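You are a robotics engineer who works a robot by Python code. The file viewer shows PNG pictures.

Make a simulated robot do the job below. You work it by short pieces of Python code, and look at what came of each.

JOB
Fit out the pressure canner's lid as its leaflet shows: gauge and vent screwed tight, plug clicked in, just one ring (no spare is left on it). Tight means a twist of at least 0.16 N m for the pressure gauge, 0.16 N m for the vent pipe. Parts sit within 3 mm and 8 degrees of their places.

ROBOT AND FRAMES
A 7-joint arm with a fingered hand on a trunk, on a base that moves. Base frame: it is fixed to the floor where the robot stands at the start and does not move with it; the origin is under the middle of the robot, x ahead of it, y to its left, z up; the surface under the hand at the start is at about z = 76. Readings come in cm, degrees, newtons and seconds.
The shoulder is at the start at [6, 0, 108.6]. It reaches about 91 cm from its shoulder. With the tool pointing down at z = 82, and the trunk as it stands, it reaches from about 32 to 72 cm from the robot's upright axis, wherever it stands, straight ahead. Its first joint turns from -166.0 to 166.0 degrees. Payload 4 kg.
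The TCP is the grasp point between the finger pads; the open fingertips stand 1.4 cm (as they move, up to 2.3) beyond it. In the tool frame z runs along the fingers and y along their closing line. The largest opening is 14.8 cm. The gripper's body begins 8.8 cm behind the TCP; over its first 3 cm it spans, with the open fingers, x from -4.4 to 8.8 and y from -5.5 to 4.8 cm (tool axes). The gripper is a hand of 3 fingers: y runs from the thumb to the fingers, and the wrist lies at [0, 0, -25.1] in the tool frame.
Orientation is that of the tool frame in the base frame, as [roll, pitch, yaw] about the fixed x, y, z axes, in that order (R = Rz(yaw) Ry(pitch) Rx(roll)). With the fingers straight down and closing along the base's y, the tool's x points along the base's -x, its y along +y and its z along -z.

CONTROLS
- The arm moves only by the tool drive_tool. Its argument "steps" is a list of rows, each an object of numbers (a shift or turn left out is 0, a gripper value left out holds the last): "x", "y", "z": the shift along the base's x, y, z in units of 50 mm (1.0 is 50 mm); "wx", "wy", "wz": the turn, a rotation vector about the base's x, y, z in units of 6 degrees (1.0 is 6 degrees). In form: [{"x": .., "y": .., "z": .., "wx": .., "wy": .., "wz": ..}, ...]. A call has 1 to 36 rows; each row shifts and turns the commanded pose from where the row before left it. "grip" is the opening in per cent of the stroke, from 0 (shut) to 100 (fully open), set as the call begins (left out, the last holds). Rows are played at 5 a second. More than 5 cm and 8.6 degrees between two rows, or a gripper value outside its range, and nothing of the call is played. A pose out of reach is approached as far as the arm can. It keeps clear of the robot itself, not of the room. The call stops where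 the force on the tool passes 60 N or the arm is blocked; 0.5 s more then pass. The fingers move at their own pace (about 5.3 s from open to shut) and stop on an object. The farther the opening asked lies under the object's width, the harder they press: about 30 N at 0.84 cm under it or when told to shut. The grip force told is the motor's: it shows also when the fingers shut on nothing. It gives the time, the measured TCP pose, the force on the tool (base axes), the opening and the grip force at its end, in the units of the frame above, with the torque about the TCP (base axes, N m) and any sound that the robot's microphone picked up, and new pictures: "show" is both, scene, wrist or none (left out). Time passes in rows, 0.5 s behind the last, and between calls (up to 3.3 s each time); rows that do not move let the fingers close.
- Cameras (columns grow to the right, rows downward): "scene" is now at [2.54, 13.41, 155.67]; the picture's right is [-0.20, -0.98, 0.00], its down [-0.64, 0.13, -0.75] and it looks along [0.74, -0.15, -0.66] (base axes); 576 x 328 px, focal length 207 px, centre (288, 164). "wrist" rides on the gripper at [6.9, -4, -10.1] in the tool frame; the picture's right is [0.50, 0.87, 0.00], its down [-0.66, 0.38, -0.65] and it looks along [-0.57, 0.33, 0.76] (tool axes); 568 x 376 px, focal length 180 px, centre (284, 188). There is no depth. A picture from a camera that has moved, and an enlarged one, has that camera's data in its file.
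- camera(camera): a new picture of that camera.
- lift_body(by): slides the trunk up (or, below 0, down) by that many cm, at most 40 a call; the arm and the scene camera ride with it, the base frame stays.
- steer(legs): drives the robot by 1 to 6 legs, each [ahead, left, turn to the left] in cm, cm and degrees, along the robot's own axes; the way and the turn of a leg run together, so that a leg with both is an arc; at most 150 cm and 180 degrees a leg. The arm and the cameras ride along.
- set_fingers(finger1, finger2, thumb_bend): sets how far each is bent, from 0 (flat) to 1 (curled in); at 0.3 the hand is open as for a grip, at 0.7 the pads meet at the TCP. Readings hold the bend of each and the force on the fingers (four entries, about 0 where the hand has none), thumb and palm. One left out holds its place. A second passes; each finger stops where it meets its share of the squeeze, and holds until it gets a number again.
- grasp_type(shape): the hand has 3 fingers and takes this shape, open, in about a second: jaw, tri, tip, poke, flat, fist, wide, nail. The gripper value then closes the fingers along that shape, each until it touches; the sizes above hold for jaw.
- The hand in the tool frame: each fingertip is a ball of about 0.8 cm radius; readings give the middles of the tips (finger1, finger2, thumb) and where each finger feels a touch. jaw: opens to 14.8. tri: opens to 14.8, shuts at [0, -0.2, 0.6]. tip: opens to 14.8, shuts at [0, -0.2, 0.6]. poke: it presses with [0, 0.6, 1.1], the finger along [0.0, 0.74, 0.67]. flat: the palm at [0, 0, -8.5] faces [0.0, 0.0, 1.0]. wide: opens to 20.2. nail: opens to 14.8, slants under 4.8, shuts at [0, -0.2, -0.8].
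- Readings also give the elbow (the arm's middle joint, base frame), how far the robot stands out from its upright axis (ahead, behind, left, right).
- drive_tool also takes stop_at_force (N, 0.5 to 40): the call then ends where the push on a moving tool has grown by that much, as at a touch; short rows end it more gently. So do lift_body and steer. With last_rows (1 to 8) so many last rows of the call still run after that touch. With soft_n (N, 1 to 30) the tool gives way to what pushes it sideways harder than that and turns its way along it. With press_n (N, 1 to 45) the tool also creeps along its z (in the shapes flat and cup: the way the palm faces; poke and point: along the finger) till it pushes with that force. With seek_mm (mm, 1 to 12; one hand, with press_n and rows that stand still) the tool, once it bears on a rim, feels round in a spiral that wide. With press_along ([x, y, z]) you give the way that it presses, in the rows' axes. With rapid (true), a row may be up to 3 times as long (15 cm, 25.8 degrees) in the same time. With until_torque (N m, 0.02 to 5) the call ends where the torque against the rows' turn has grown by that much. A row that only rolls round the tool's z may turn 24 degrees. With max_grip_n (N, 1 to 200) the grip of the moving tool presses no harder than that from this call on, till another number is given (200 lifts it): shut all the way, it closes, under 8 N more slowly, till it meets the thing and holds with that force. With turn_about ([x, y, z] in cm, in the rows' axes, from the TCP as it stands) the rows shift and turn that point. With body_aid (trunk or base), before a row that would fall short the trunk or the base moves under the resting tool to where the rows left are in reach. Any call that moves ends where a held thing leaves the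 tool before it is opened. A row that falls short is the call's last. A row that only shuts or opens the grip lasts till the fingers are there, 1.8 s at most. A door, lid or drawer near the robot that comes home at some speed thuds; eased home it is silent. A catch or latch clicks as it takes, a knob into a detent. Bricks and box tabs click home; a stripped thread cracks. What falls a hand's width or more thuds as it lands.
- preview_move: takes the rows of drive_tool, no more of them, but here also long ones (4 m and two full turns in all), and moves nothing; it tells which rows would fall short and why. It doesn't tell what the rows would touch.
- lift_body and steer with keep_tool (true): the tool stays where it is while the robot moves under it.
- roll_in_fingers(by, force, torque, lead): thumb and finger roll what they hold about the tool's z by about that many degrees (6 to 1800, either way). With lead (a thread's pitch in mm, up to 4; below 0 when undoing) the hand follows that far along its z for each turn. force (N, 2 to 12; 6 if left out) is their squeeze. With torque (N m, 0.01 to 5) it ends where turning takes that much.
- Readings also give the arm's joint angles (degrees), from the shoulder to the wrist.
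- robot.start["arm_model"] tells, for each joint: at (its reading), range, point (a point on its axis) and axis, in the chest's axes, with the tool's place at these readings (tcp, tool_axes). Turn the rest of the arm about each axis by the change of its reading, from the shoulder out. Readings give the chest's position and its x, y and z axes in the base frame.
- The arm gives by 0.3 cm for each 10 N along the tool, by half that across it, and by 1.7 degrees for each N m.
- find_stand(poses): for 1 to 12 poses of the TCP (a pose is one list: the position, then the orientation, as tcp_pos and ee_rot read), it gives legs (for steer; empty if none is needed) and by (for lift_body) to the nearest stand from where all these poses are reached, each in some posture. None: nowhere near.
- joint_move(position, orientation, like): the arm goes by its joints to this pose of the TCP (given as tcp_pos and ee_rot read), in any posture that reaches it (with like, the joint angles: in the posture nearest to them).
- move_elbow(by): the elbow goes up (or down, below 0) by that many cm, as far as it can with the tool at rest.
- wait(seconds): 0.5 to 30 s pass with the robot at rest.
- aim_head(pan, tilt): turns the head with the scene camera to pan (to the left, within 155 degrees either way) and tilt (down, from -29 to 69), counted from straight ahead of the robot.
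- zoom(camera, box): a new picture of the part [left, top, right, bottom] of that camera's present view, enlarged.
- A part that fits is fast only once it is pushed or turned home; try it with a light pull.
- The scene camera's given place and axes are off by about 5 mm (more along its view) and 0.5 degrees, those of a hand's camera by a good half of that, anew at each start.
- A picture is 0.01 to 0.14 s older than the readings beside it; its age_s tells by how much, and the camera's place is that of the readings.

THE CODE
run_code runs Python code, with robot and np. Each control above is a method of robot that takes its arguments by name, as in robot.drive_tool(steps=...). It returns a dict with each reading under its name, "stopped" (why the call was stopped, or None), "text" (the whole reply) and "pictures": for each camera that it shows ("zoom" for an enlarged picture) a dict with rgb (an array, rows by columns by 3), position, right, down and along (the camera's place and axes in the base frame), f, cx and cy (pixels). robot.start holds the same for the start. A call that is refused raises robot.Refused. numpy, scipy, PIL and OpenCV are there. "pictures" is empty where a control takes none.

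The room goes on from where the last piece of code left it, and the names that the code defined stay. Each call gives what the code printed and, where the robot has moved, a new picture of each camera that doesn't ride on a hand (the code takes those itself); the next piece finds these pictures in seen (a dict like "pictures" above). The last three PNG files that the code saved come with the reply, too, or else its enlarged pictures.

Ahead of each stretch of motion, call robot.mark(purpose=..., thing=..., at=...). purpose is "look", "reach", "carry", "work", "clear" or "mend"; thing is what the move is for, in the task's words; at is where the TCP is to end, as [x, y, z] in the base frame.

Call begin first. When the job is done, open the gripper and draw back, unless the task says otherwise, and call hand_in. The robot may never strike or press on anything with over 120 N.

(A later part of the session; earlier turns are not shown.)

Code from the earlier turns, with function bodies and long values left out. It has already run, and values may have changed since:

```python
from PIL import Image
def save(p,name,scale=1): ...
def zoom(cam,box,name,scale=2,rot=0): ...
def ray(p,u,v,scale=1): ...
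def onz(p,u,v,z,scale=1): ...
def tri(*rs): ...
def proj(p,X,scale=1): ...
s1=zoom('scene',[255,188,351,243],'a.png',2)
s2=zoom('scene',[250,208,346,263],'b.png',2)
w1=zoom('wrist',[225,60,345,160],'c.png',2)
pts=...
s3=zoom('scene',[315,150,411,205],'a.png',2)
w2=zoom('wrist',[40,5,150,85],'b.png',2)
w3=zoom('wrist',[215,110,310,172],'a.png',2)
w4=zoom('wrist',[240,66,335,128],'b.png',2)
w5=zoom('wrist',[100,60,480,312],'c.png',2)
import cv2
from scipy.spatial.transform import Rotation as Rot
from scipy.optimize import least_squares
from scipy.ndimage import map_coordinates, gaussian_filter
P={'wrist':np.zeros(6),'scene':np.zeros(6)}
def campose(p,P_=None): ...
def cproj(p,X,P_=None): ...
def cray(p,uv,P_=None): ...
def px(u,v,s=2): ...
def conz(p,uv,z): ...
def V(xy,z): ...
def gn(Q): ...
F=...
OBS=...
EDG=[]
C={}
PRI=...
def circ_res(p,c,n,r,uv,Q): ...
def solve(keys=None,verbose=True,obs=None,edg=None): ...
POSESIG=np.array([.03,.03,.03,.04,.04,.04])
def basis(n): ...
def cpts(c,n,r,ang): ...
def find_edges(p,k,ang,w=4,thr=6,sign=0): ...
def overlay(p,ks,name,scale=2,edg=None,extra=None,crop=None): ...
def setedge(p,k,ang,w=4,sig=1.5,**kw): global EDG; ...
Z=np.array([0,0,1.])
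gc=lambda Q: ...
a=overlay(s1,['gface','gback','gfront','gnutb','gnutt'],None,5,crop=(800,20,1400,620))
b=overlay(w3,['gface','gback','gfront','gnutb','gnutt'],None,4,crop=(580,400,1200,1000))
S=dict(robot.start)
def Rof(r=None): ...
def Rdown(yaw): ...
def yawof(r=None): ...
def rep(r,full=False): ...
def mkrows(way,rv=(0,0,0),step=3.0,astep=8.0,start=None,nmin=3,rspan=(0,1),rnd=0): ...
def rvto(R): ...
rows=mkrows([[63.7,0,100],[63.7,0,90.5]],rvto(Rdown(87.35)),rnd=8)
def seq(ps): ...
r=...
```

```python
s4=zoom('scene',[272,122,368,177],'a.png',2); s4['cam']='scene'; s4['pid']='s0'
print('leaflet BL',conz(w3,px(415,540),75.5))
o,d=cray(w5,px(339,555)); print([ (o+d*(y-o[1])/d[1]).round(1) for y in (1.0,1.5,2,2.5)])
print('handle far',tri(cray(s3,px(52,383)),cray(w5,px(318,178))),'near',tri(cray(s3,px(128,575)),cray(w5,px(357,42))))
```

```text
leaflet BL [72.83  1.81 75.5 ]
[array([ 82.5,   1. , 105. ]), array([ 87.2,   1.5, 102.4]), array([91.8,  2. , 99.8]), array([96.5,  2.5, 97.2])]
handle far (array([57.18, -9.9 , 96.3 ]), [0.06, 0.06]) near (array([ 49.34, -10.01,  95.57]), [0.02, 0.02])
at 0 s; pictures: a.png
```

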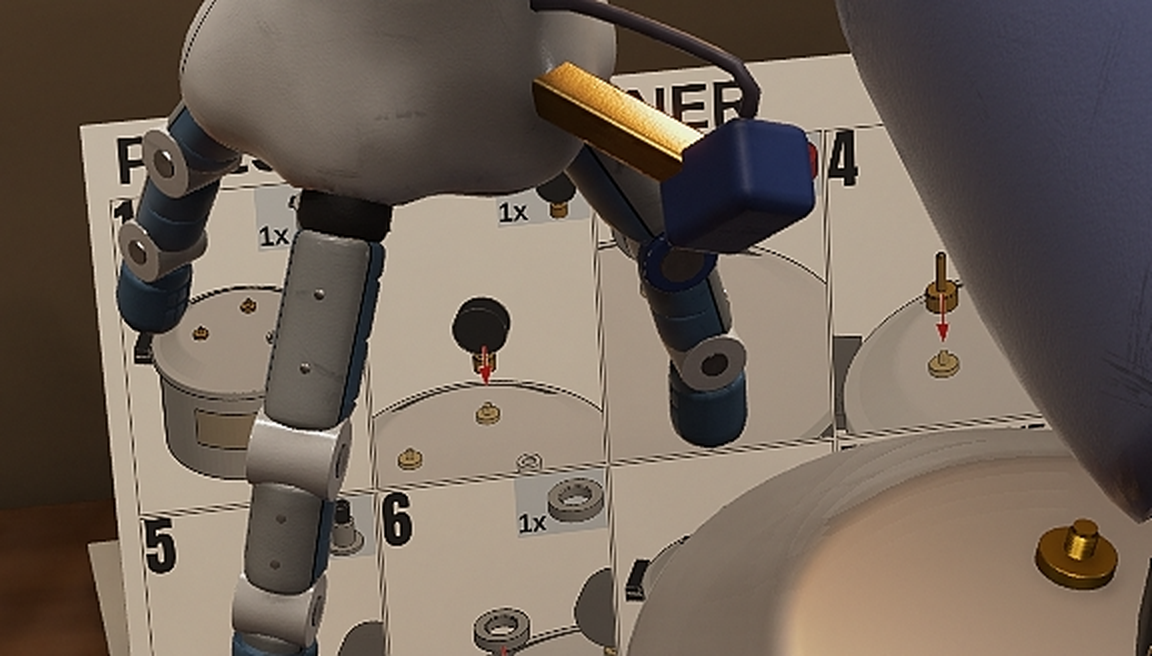

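```python
PID=[0]; POSES={}
def drive(rows,full=False,**kw):
    r=robot.drive_tool(steps=rows,**kw); PID[0]+=1; POSES[PID[0]]={k:v for k,v in r.items() if k!='pictures'}; return rep(r,full)
def shot(cam,box=None,name=None,scale=2):
    p=robot.camera(camera=cam)['pictures'][cam] if box is None else robot.zoom(camera=cam,box=[float(b) for b in box])['pictures']['zoom']
    p['cam']=cam; p['pid']=cam[0]+str(PID[0]); p['tcp']=np.array(S['tcp_pos']); p['R']=Rof()
    if name: save(p,name,scale)
    return p
def shot_at(cam,X,k=6,name=None,scale=2):
    f=shot(cam); u=cproj(f,X); H,W=f['rgb'].shape[:2]; w=np.ceil(W/k); h=np.ceil(H/k)
    l=np.clip(round(u[0]-w/2),0,W-w); t=np.clip(round(u[1]-h/2),0,H-h)
    return shot(cam,[l,t,l+w,t+h],name,scale)
robot.mark(purpose='reach',thing='pressure gauge',at=[63.7,0,82.9])
drive(mkrows([[63.7,0,101],[63.7,0,91]],rvto(Rdown(87.35)),rnd=8),grip=58,full=True)
f1=shot('wrist',None,'a.png')
print({k:v for k,v in f1.items() if k!='rgb'})
g1=shot_at('wrist',gc(P)-[0,0,1.5],3,'b.png')
```

```text
time: 3.8
tcp_pos: [63.6, -0.04, 91.13]
ee_rot: [179.9, 0.1, 87.2]
contact_force: [-0.3, -1.0, 0.4]
moment: [0.0, 0.0, 0.03]
width: 8.64
grasp_force: 0.1
shape: jaw
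bend: [0.47, 0.47, 0.47]
finger forces: [0.0, 0.0, 0.0, 0.1, 0.1, 0.0]
fingertips: [[4.47, 2.57, 0.64], [-4.39, 2.53, 0.56], [0.01, -5.07, 0.55]]
joint angles: [5.6, 48.4, 10.0, 70.4, -8.6, 61.7, 7.9]
elbow: [33.56, -2.3, 128.18]
joints allow a turn about the tool's z of: [190.0, -200.0]
trunk travel left (down, up): [-52.1, 6.9]
robot x, y, heading: [0.14, 0.15, -0.1]
stands out: [68.8, 28.5, 32.3, 26.1]
chest position: [-0.12, -0.06, 108.59]
chest axes: [[1.0, 0.0, 0.0], [0.0, 1.0, -0.0001], [0.0, 0.0001, 1.0]]
head pan, tilt: [-11.3, 41.0]
{'position': array([ 60.13,   7.15, 101.17]), 'right': array([0.89, 0.46, 0.  ]), 'down': array([ 0.34, -0.67,  0.66]), 'along': array([ 0.3 , -0.58, -0.75]), 'f': 180.2, 'cx': 284.0, 'cy': 188.0, 'age_s': 0.028, 'cam': 'wrist', 'pid': 'w1', 'tcp': array([63.6 , -0.04, 91.13]), 'R': Rotation.from_matrix(array([[ 0.05,  1.  ,  0.  ],
                            [ 1.  , -0.05, -0.  ],
                            [-0.  ,  0.  , -1.  ]]))}
at 4 s; pictures: scene, a.png, b.png
```

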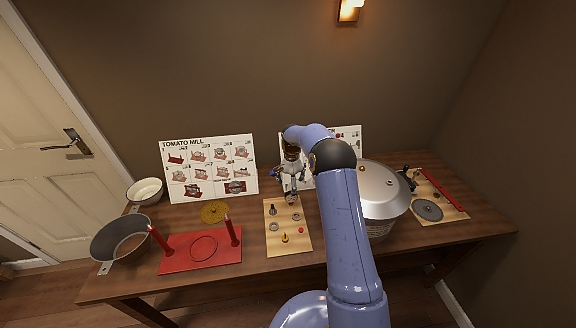

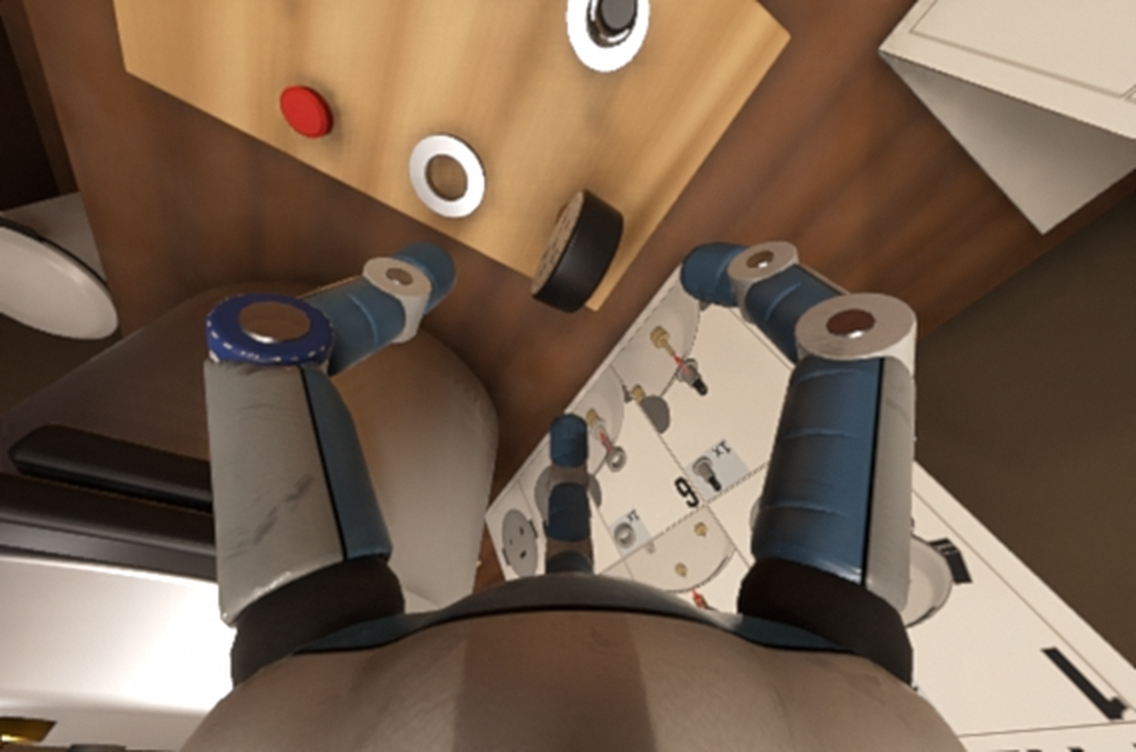

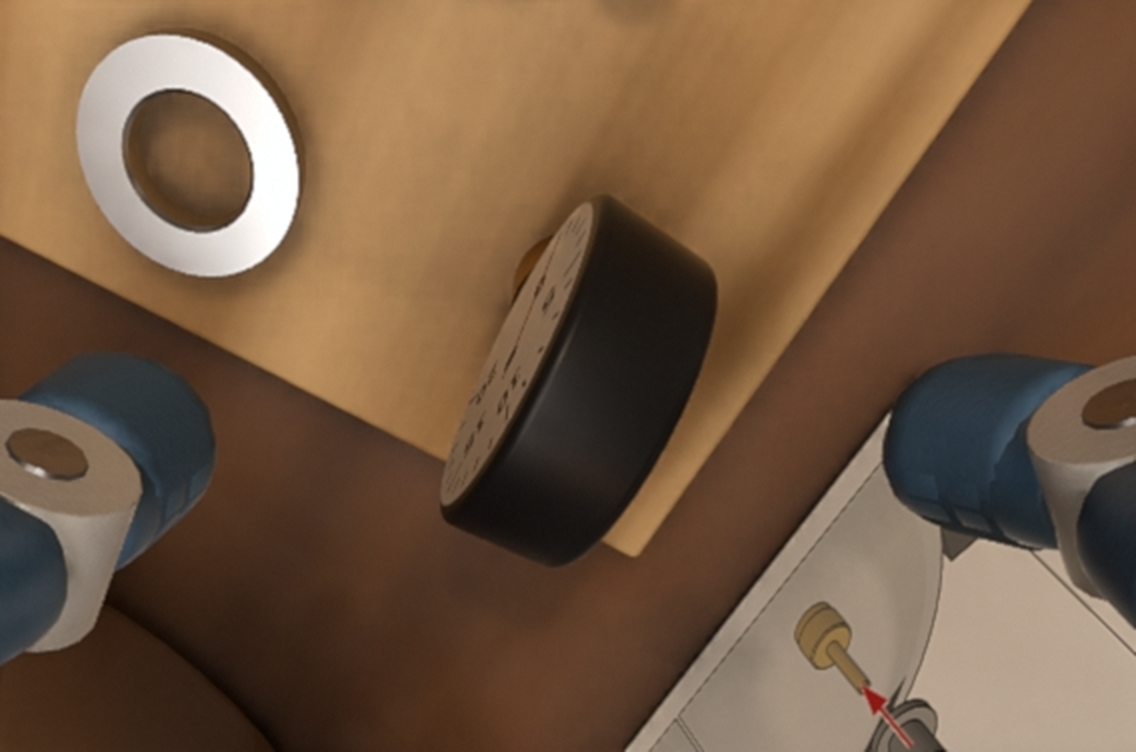

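```python
s5=shot('scene',[340,155,436,210],'a.png')
s6=shot('scene',[290,115,386,170],'b.png')
l1=shot('wrist',[232,225,327,288]); Image.fromarray(l1['rgb']).resize((1136,752),Image.LANCZOS).rotate(130,expand=True,resample=Image.BICUBIC).save('c.png')
g2=shot_at('wrist',gc(P),4.5)
g3=shot_at('wrist',F['ringR'](P),6)
g4=shot_at('wrist',F['plug top'](P),6)
g5=shot_at('wrist',F['reg top'](P),6)
g6=shot_at('wrist',F['cFL'](P),6)
g7=shot('wrist',[20,5,115,68])
s7=shot('scene',[245,165,341,220])
```

```text
at 4 s; pictures: a.png, b.png, c.png
```

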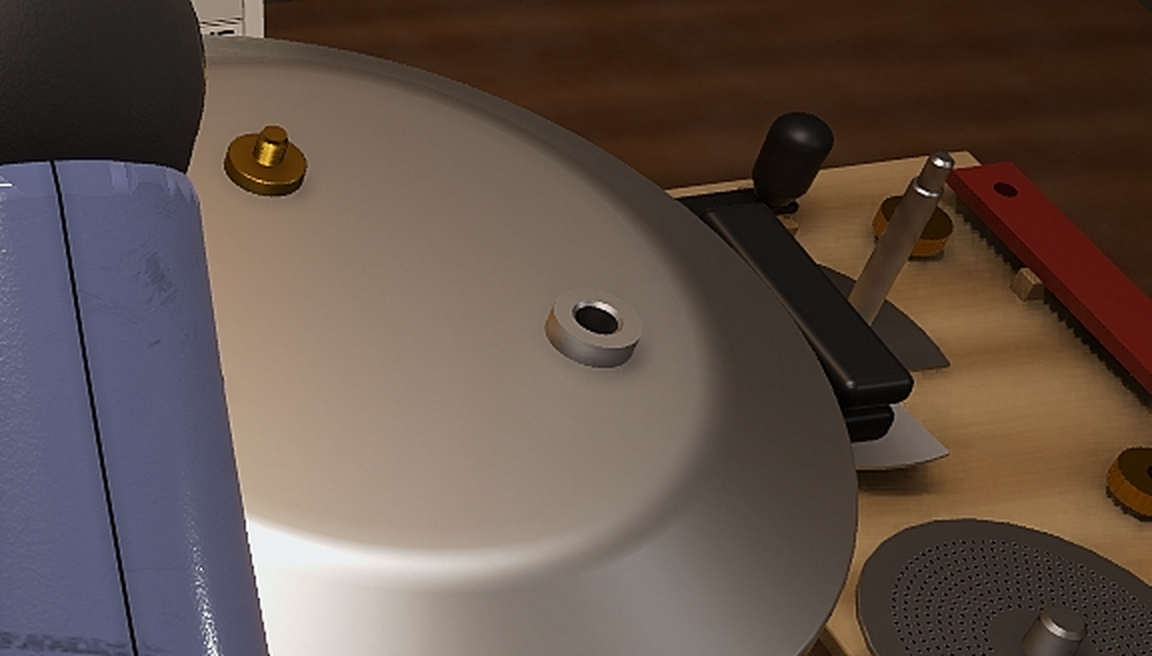

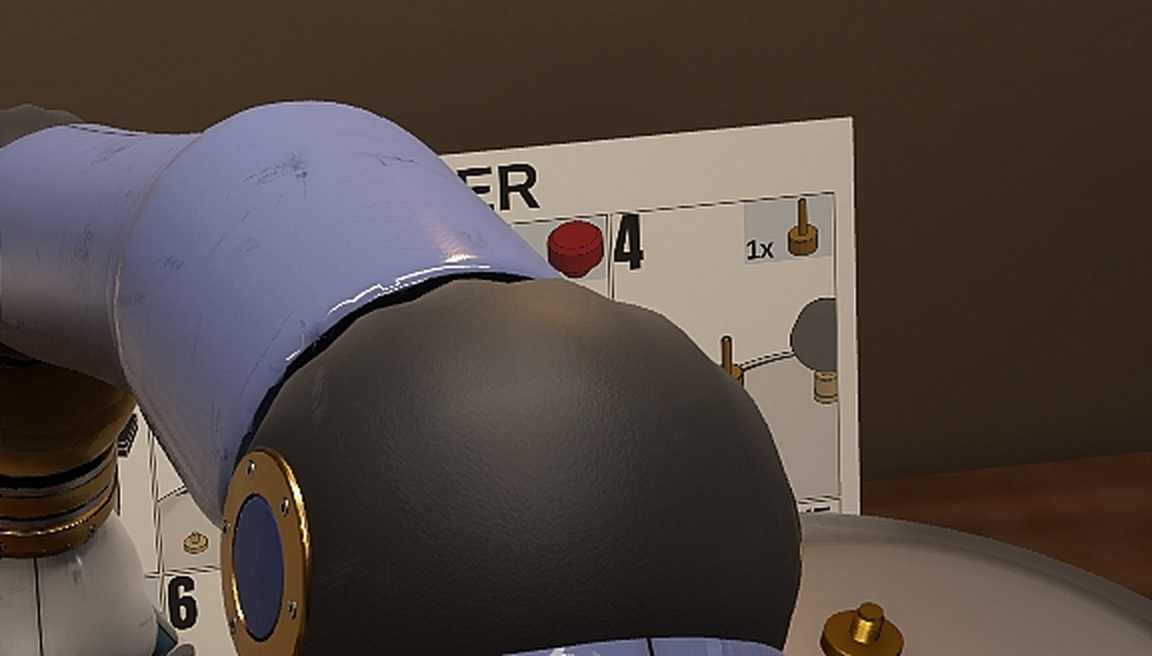

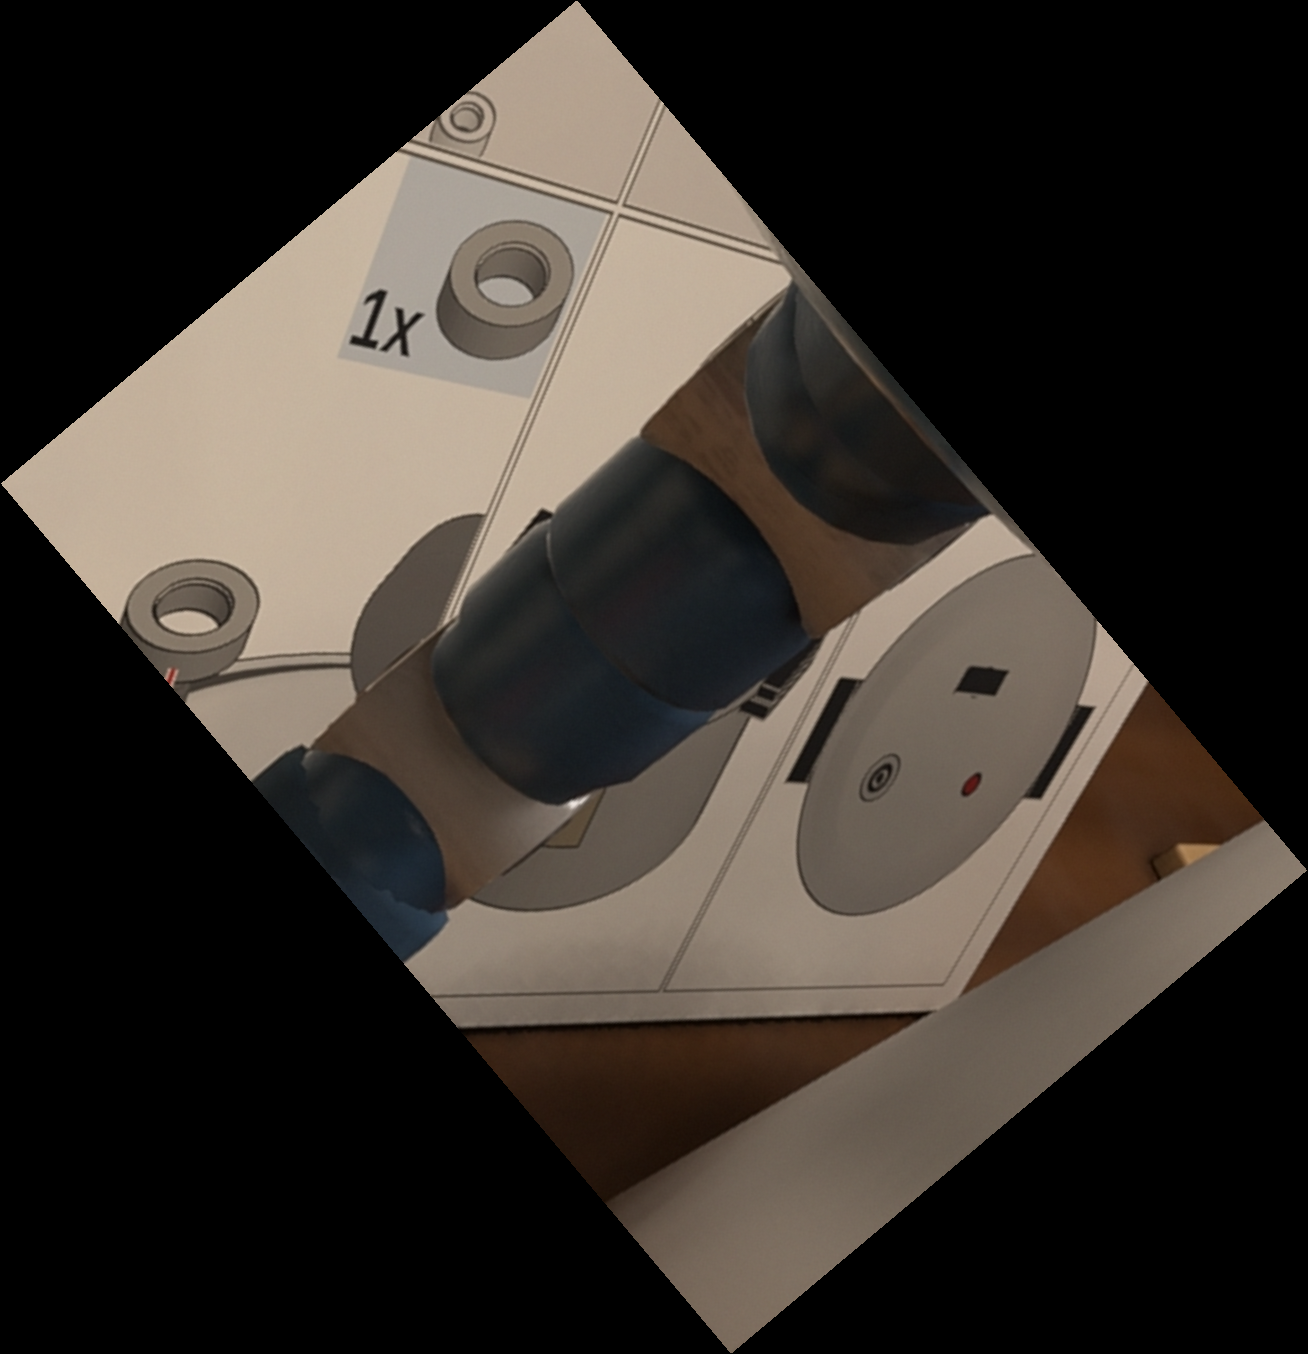

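```python
P.update(rro=np.array([2.0]),rri=np.array([1.2]),rplug=np.array([1.05]),rfl=np.array([1.85]),rknob=np.array([0.75]),rvn=np.array([1.3]),rboss=np.array([1.4]),rstud=np.array([0.33]))
for k in('ringR','ringL'):
    C[k+'o']=lambda Q,k=k:(F[k](Q),Z,Q['rro'][0]); C[k+'i']=lambda Q,k=k:(F[k](Q),Z,Q['rri'][0])
C['plugc']=lambda Q:(F['plug top'](Q)-0.12*Z,Z,Q['rplug'][0])
C['flange']=lambda Q:(F['reg flange'](Q),Z,Q['rfl'][0])
C['knob']=lambda Q:(F['reg top'](Q),Z,Q['rknob'][0])
C['vnut']=lambda Q:(F['vent nut top'](Q),Z,Q['rvn'][0])
for k in 'vg':
    C[k+'bossc']=lambda Q,k=k:(F[k+'boss'](Q),Z,Q['rboss'][0]); C[k+'studc']=lambda Q,k=k:(F[k+'stud'](Q),Z,Q['rstud'][0])
def grid(ims,name,nc=2):
    H=max(i.shape[0] for i in ims);W=max(i.shape[1] for i in ims)
    ims=[np.pad(i,((0,H-i.shape[0]),(0,W-i.shape[1]),(0,0))) for i in ims]
    while len(ims)%nc: ims.append(np.zeros_like(ims[0]))
    Image.fromarray(np.vstack([np.hstack(ims[i:i+nc]) for i in range(0,len(ims),nc)])).save(name)
GK=['gface','gback','gfront','gnutb','corner farR']
overlay(g2,GK,'a.png')
grid([overlay(g3,['ringRo','ringRi'],None,1),overlay(g4,['plugc'],None,1),overlay(g5,['flange','knob'],None,1),overlay(g6,['cFL'],None,1),overlay(g7,[],None,1),overlay(s7,[],None,1,extra=np.array(S['tcp_pos'])+Rof().apply(S['fingertips']))],'b.png')
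print(s7['position'],s1['position'],s7['along']-s1['along'])
```

```text
[  2.54  13.42 155.67] [  2.54  13.41 155.67] [0. 0. 0.]
at 4 s; pictures: a.png, b.png
```

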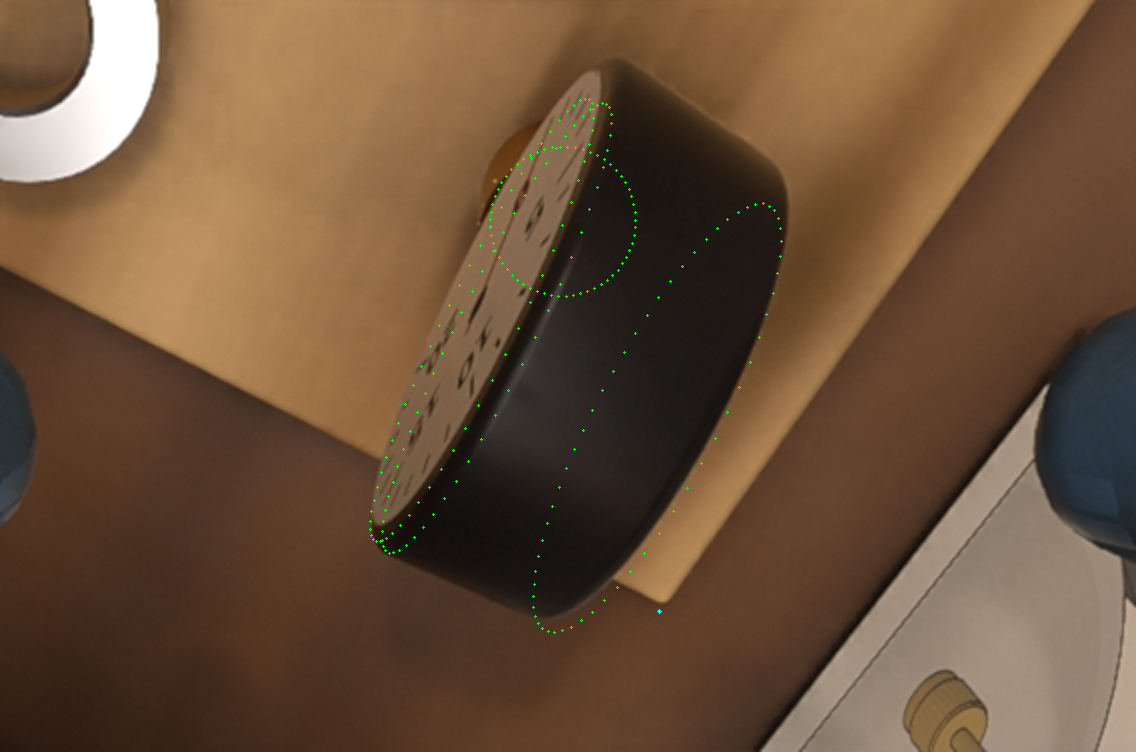

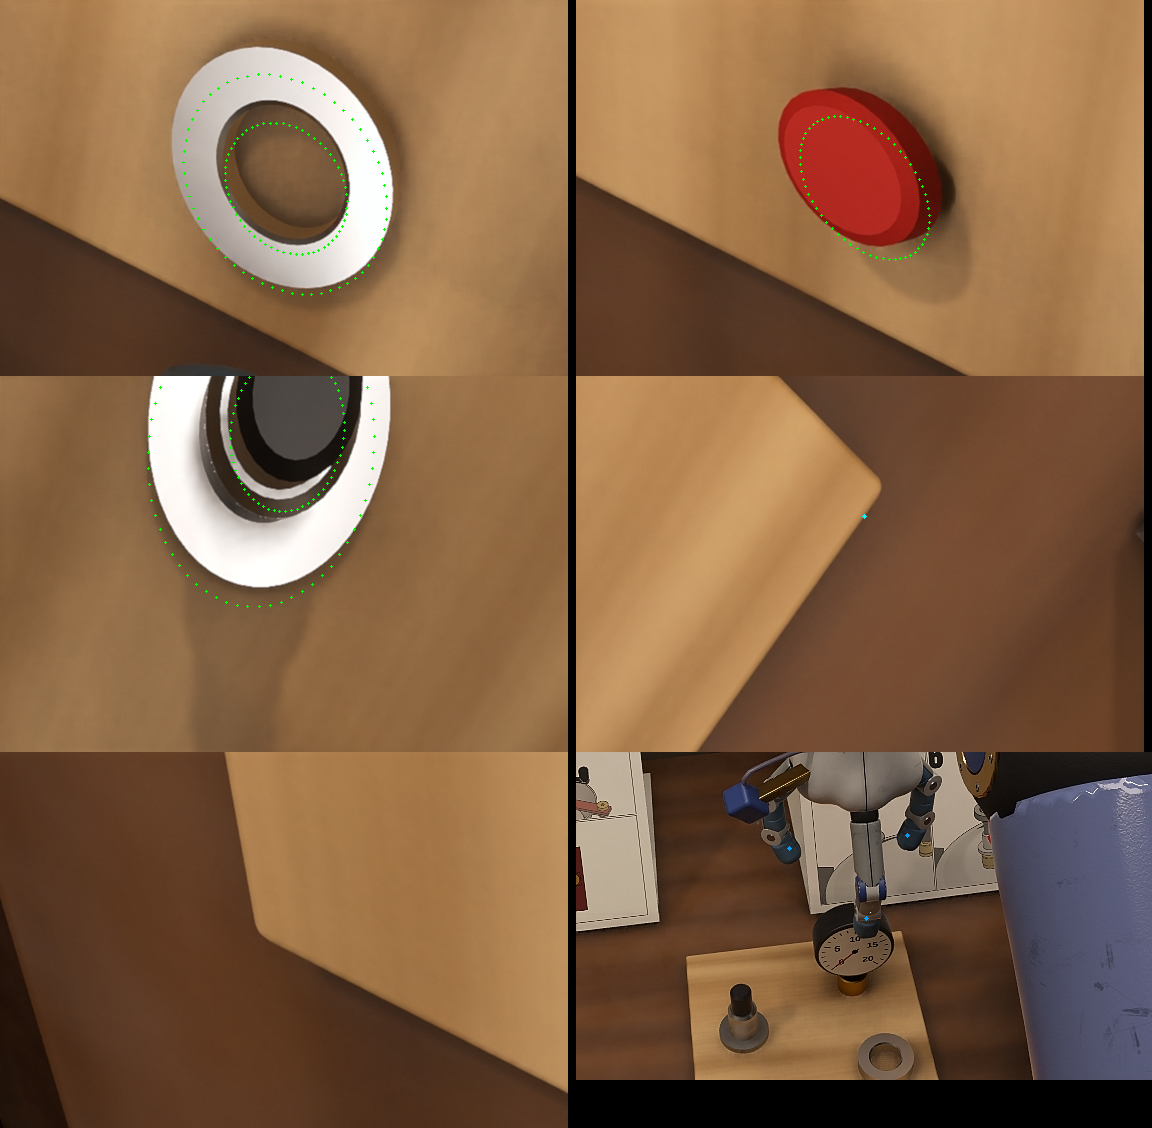

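```python
for p in (s5,s6,s7): p['pid']='s0'
def man(p,k,pts,s=1,off=(0,0),sig=1.0):
    EDG[:]=[e for e in EDG if not(e[0] is p and e[1]==k)]
    EDG.append((p,k,np.array([px(u-off[0],v-off[1],s) for u,v in pts]),sig))
P['cNR']=conz(s2,px(757,509),P['zb'][0])[:2]; F['cNR']=lambda Q:V(Q['cNR'],Q['zb'])
OBS+=[(g2,'corner farR',px(666,604),1.5),(g6,'cFL',np.array([884-576,486-376.]),2),(g7,'cNR',np.array([256,934-752.]),2),(s2,'cNR',px(757,509),1)]
tmp=[(g3,'ringR',np.array([283,174.]),2),(g4,'plug top',np.array([842-576,171.]),2),(g2,'gauge hub',px(477,311),2),(g5,'reg top',np.array([300,20.]),4)]
solve(obs=OBS+tmp,verbose=False)
OBS.append(tmp[1])
man(g3,'ringRo',[(172,135),(262,46),(393,195),(303,288),(210,237),(350,92)])
man(g3,'ringRi',[(216,158),(270,100),(350,188),(296,245)])
man(g5,'flange',[(148,420),(260,587),(391,410),(183,538),(345,538)],off=(0,376))
man(g5,'knob',[(253,400),(295,460),(348,390)],off=(0,376))
P['rknob'][0]=0.62;P['rro'][0]=2.1;P['rri'][0]=1.3;P['rfl'][0]=1.9
solve(obs=OBS+tmp,verbose=False)
A=np.arange(0,360,12)
for it in range(2):
    for p in (g3,w4,s1):
        setedge(p,'ringRo',A,3,sign=-1 if p is not s1 else 0,sig=1.5 if p is not s1 else 3)
        if p is not s1: setedge(p,'ringRi',A,3,sign=1)
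    setedge(w4,'ringLo',A,3,sign=-1); setedge(w4,'ringLi',A,3,sign=1)
    setedge(g5,'flange',A,4,sign=-1); setedge(g5,'knob',A,4,sign=-1)
    setedge(g2,'gface',np.arange(-80,81,8),4,sign=-1)
    solve(verbose=it==1)
overlay(g2,GK,'a.png')
grid([overlay(g3,['ringRo','ringRi'],None,1),overlay(g4,['plugc'],None,1),overlay(g5,['flange','knob'],None,1),overlay(g6,['cFL'],None,1),overlay(w4,['ringRo','ringLo','vnut','plugc'],None,1),overlay(s7,[],None,1,extra=np.array(S['tcp_pos'])+Rof().apply(S['fingertips']))],'b.png')
```

```text
cost 14.4
wrist [ 0.05  0.1   0.33  0.09 -0.02  0.16] +- [0.1  0.18 0.21 0.12 0.16 0.19]
scene [ 0.35 -0.44  0.51  0.21 -0.45  0.17] +- [0.28 0.29 0.28 0.16 0.19 0.21]
zb [76.39] +- [0.27]
zl [100.82] +- [0.34]
plug [49. -1.] +- [0.07 0.07]
vent [46.61  6.22] +- [0.08 0.08]
ringR [56.36 -0.8 ] +- [0.06 0.06]
ringL [53.41  9.92] +- [0.09 0.08]
reg [61.3   9.28] +- [0.09 0.09]
gauge [64.45  0.13] +- [7.06 0.33]
gyaw [-2.61] +- [0.34]
gh [5.66] +- [0.07]
gt [1.45] +- [7.07]
gr [2.9] +- [10.]
vstud [ 49.54 -20.58] +- [0.12 0.16]
gstud [ 58.25 -27.72] +- [0.18 0.21]
hstud [1.12] +- [0.04]
hplug [1.67] +- [0.07]
hvent [5.15] +- [0.13]
hnut [1.59] +- [0.13]
hring [1.11] +- [0.06]
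hreg [5.12] +- [0.08]
hfl [0.5] +- [0.1]
cFR [68.96 -5.01] +- [0.08 0.08]
cNL [40.86 14.2 ] +- [0.11 0.12]
cFL [69.79 12.89] +- [0.11 0.11]
grf [2.81] +- [0.02]
gch [0.2] +- [10.]
rgn [1.1] +- [10.]
hgn [1.5] +- [10.]
rro [2.11] +- [0.01]
rri [1.27] +- [0.01]
rplug [1.05] +- [10.]
rfl [1.92] +- [0.01]
rknob [0.61] +- [0.01]
rvn [1.3] +- [10.]
rboss [1.4] +- [10.]
rstud [0.33] +- [10.]
cNR [40.02 -3.76] +- [0.08 0.09]
at 4 s; pictures: a.png, b.png
```

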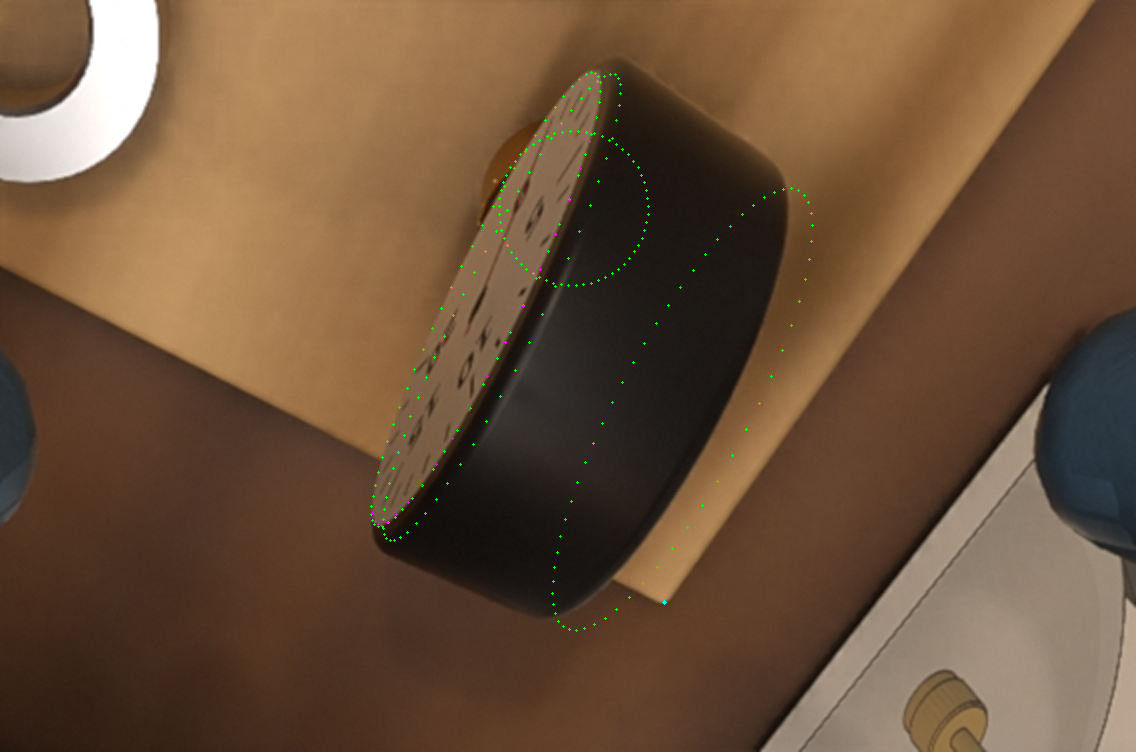

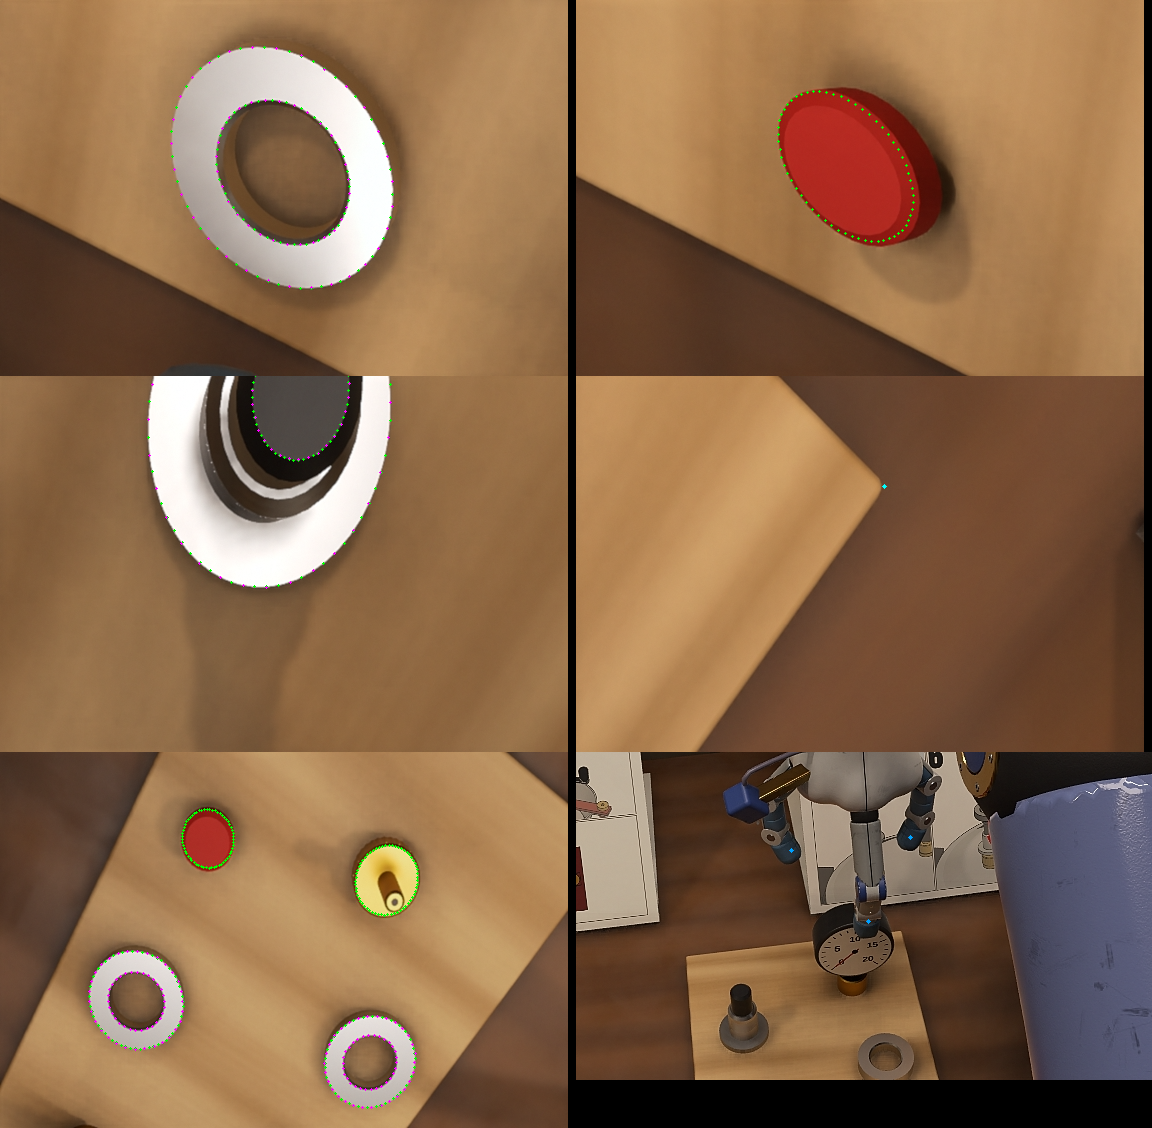

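```python
P['gauge']-=gn(P)[:2]*0.22; P['gt'][0]=1.23; P['gr'][0]=3.05
PRI['gch']=(np.array([0.2]),np.array([0.04]))
man(g2,'gback',[(787,195),(777,265),(745,355),(700,450),(650,530),(610,582),(555,617)],2)
man(g2,'gfront',[(618,58),(375,540)],2,sig=2)
man(g2,'gnutb',[(482,185),(495,150),(525,128)],2)
man(w3,'gnutb',[(450,227),(478,220),(505,232),(519,255)],2)
solve(verbose=['gauge','gt','gr','gch','rgn'])
for it in range(2):
    setedge(g2,'gback',np.arange(-70,51,6),3,sign=1)
    setedge(w3,'gback',np.arange(-50,51,8),3,sign=1)
    setedge(s1,'gnutb',np.arange(110,240,10),2,sign=1)
    setedge(g2,'gnutb',np.arange(135,200,8),3)
    solve(verbose=['gauge','gt','gr','gch','rgn','gyaw','gh','zb','wrist'] if it else False)
overlay(g2,GK,'a.png')
a=overlay(s1,['gface','gback','gfront','gnutb','gnutt'],None,5,crop=(800,20,1400,620))
b=overlay(w3,['gface','gback','gfront','gnutb','gnutt'],None,4,crop=(580,400,1200,1000))
Image.fromarray(np.hstack([a,b])).save('b.png')
```

```text
cost 18.5
gauge [64.27  0.14] +- [0.07 0.07]
gt [1.28] +- [0.02]
gr [2.91] +- [0.04]
gch [0.19] +- [0.04]
rgn [1.2] +- [0.03]
cost 18.8
wrist [ 0.04  0.09  0.34  0.1  -0.01  0.17] +- [0.09 0.18 0.21 0.12 0.16 0.19]
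zb [76.38] +- [0.27]
gauge [64.3   0.14] +- [0.07 0.07]
gyaw [-2.63] +- [0.33]
gh [5.63] +- [0.06]
gt [1.3] +- [0.02]
gr [2.81] +- [0.05]
gch [0.19] +- [0.04]
rgn [1.23] +- [0.03]
at 4 s; pictures: a.png, b.png
```

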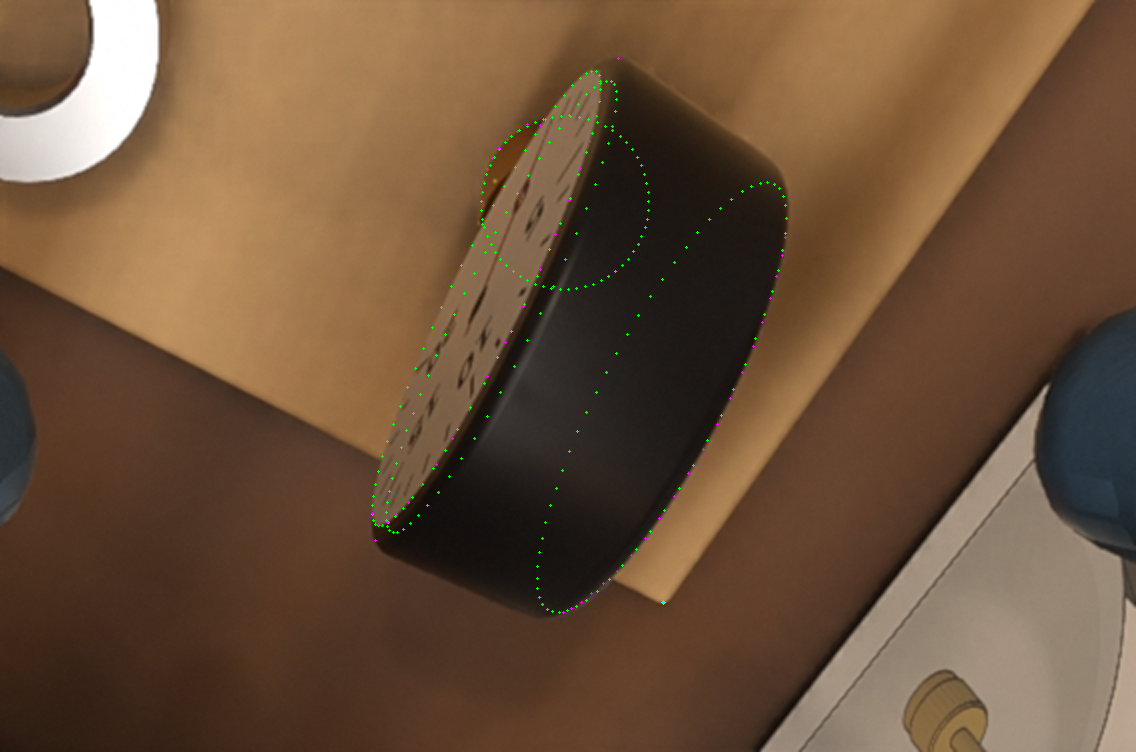

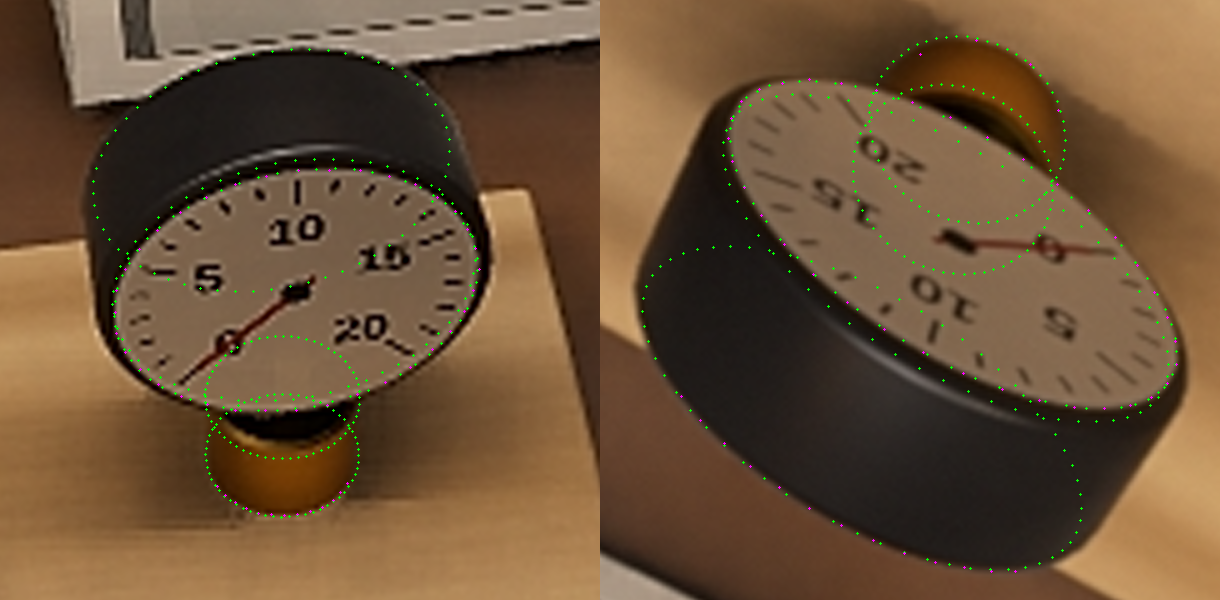

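```python
EDG[:]=[e for e in EDG if e[1]!='gfront']
C['gback']=lambda Q:(gc(Q)+gn(Q)*(Q['gt'][0]-0.05),gn(Q),Q['gr'][0])
solve(verbose=['gauge','gt','gr','rgn','gyaw','gh','zb'])
tg=gc(P)+gn(P)*0.667+[0,0,0.55]; print(tg)
robot.mark(purpose='reach',thing='pressure gauge',at=tg.round(1).tolist())
drive(mkrows([tg+[0,0,4.5],tg],rvto(Rdown(90+P['gyaw'][0])),step=1.6,rnd=2),grip=42)
g8=shot_at('wrist',gc(P),2.2)
overlay(g8,['gface','gback','gnutb','ringRo','corner farR'],'a.png',extra=np.array(S['tcp_pos'])+Rof().apply(S['fingertips']))
```

```text
cost 17.2
zb [76.39] +- [0.27]
gauge [64.23  0.14] +- [0.07 0.07]
gyaw [-2.61] +- [0.33]
gh [5.63] +- [0.06]
gt [1.23] +- [0.01]
gr [2.8] +- [0.05]
rgn [1.16] +- [0.03]
[64.9   0.11 82.57]
{'time': 5.8, 'stopped': None, 'tcp_pos': [64.95, 0.15, 82.44], 'ee_rot': [180.0, 0.1, 87.3], 'contact_force': [0.1, -0.8, 0.8], 'moment': [0.02, 0.01, 0.02], 'width': 6.22, 'grasp_force': 0.0, 'bend': [0.53, 0.53, 0.53], 'finger forces': [0.0, 0.1, 0.0, 0.0, 0.0, 0.0], 'fingertips': [[3.39, 2.03, 0.62], [-3.36, 1.93, 0.56], [-0.05, -3.83, 0.63]], 'joint angles': [4.5, 58.4, 8.8, 67.3, -9.3, 54.9, 8.2], "joints allow a turn about the tool's z of": [190.0, -200.0]}
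at 6 s; pictures: scene, a.png
```

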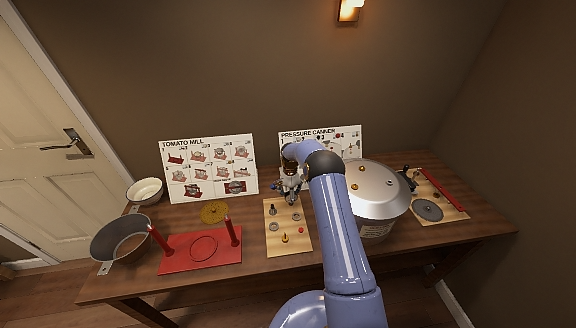

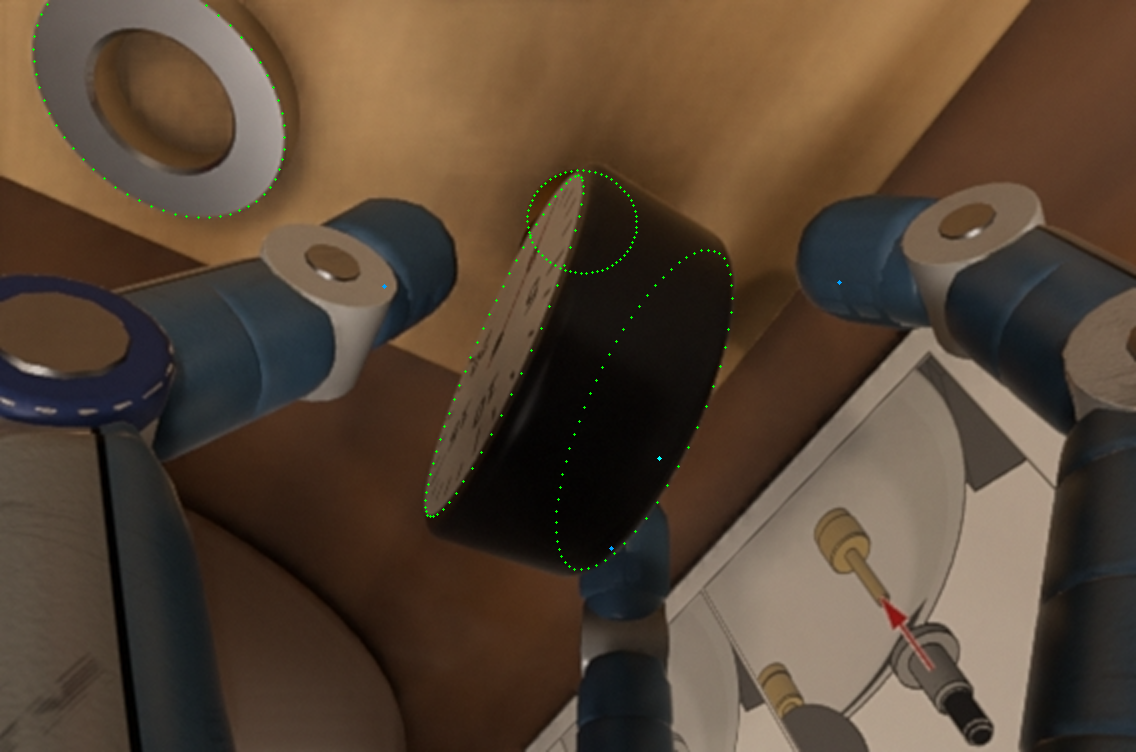

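```python
g9=shot_at('wrist',F['ringR'](P),5); g10=shot_at('wrist',F['plug top'](P),6); g11=shot_at('wrist',gc(P),3)
s8=shot('scene',[274,118,370,173],'b.png'); s8['pid']='s0'
drive([{}]*6,grip=0,max_grip_n=16,full=True)
g12=shot_at('wrist',gc(P),3)
overlay(g12,['gface','gback','gnutb','ringRo'],'a.png',extra=np.array(S['tcp_pos'])+Rof().apply(S['fingertips']))
overlay(g10,['plugc'],'c.png')
```

```text
time: 8.6
tcp_pos: [64.9, 0.14, 82.43]
ee_rot: [-179.9, 0.1, 87.2]
contact_force: [-2.2, 0.4, 0.1]
mean force: [-1.01, 0.01, -0.07]
moment: [-0.01, 0.07, -0.02]
width: 2.97
grasp_force: 15.9
shape: jaw
bend: [0.68, 0.69, 0.61]
finger forces: [6.6, 8.7, 0.0, 0.0, 17.4, 0.0]
fingertips: [[1.12, 0.98, 0.17], [-0.95, 1.01, 0.28], [-0.08, -2.4, 0.65]]
touch: [[1.07, 0.51, 0.22], [-0.91, 0.46, 0.21], [-0.04, -1.89, 0.6]]
joint angles: [4.5, 58.5, 8.8, 67.2, -9.3, 55.1, 8.2]
elbow: [36.61, -2.1, 123.2]
joints allow a turn about the tool's z of: [190.0, -200.0]
trunk travel left (down, up): [-52.1, 6.9]
robot x, y, heading: [0.14, 0.15, -0.1]
stands out: [69.9, 28.5, 32.3, 26.1]
chest position: [-0.11, -0.06, 108.59]
chest axes: [[1.0, 0.0, 0.0], [0.0, 1.0, -0.0001], [0.0, 0.0001, 1.0]]
head pan, tilt: [-11.3, 41.0]
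at 9 s; pictures: scene, b.png, a.png, c.png
```

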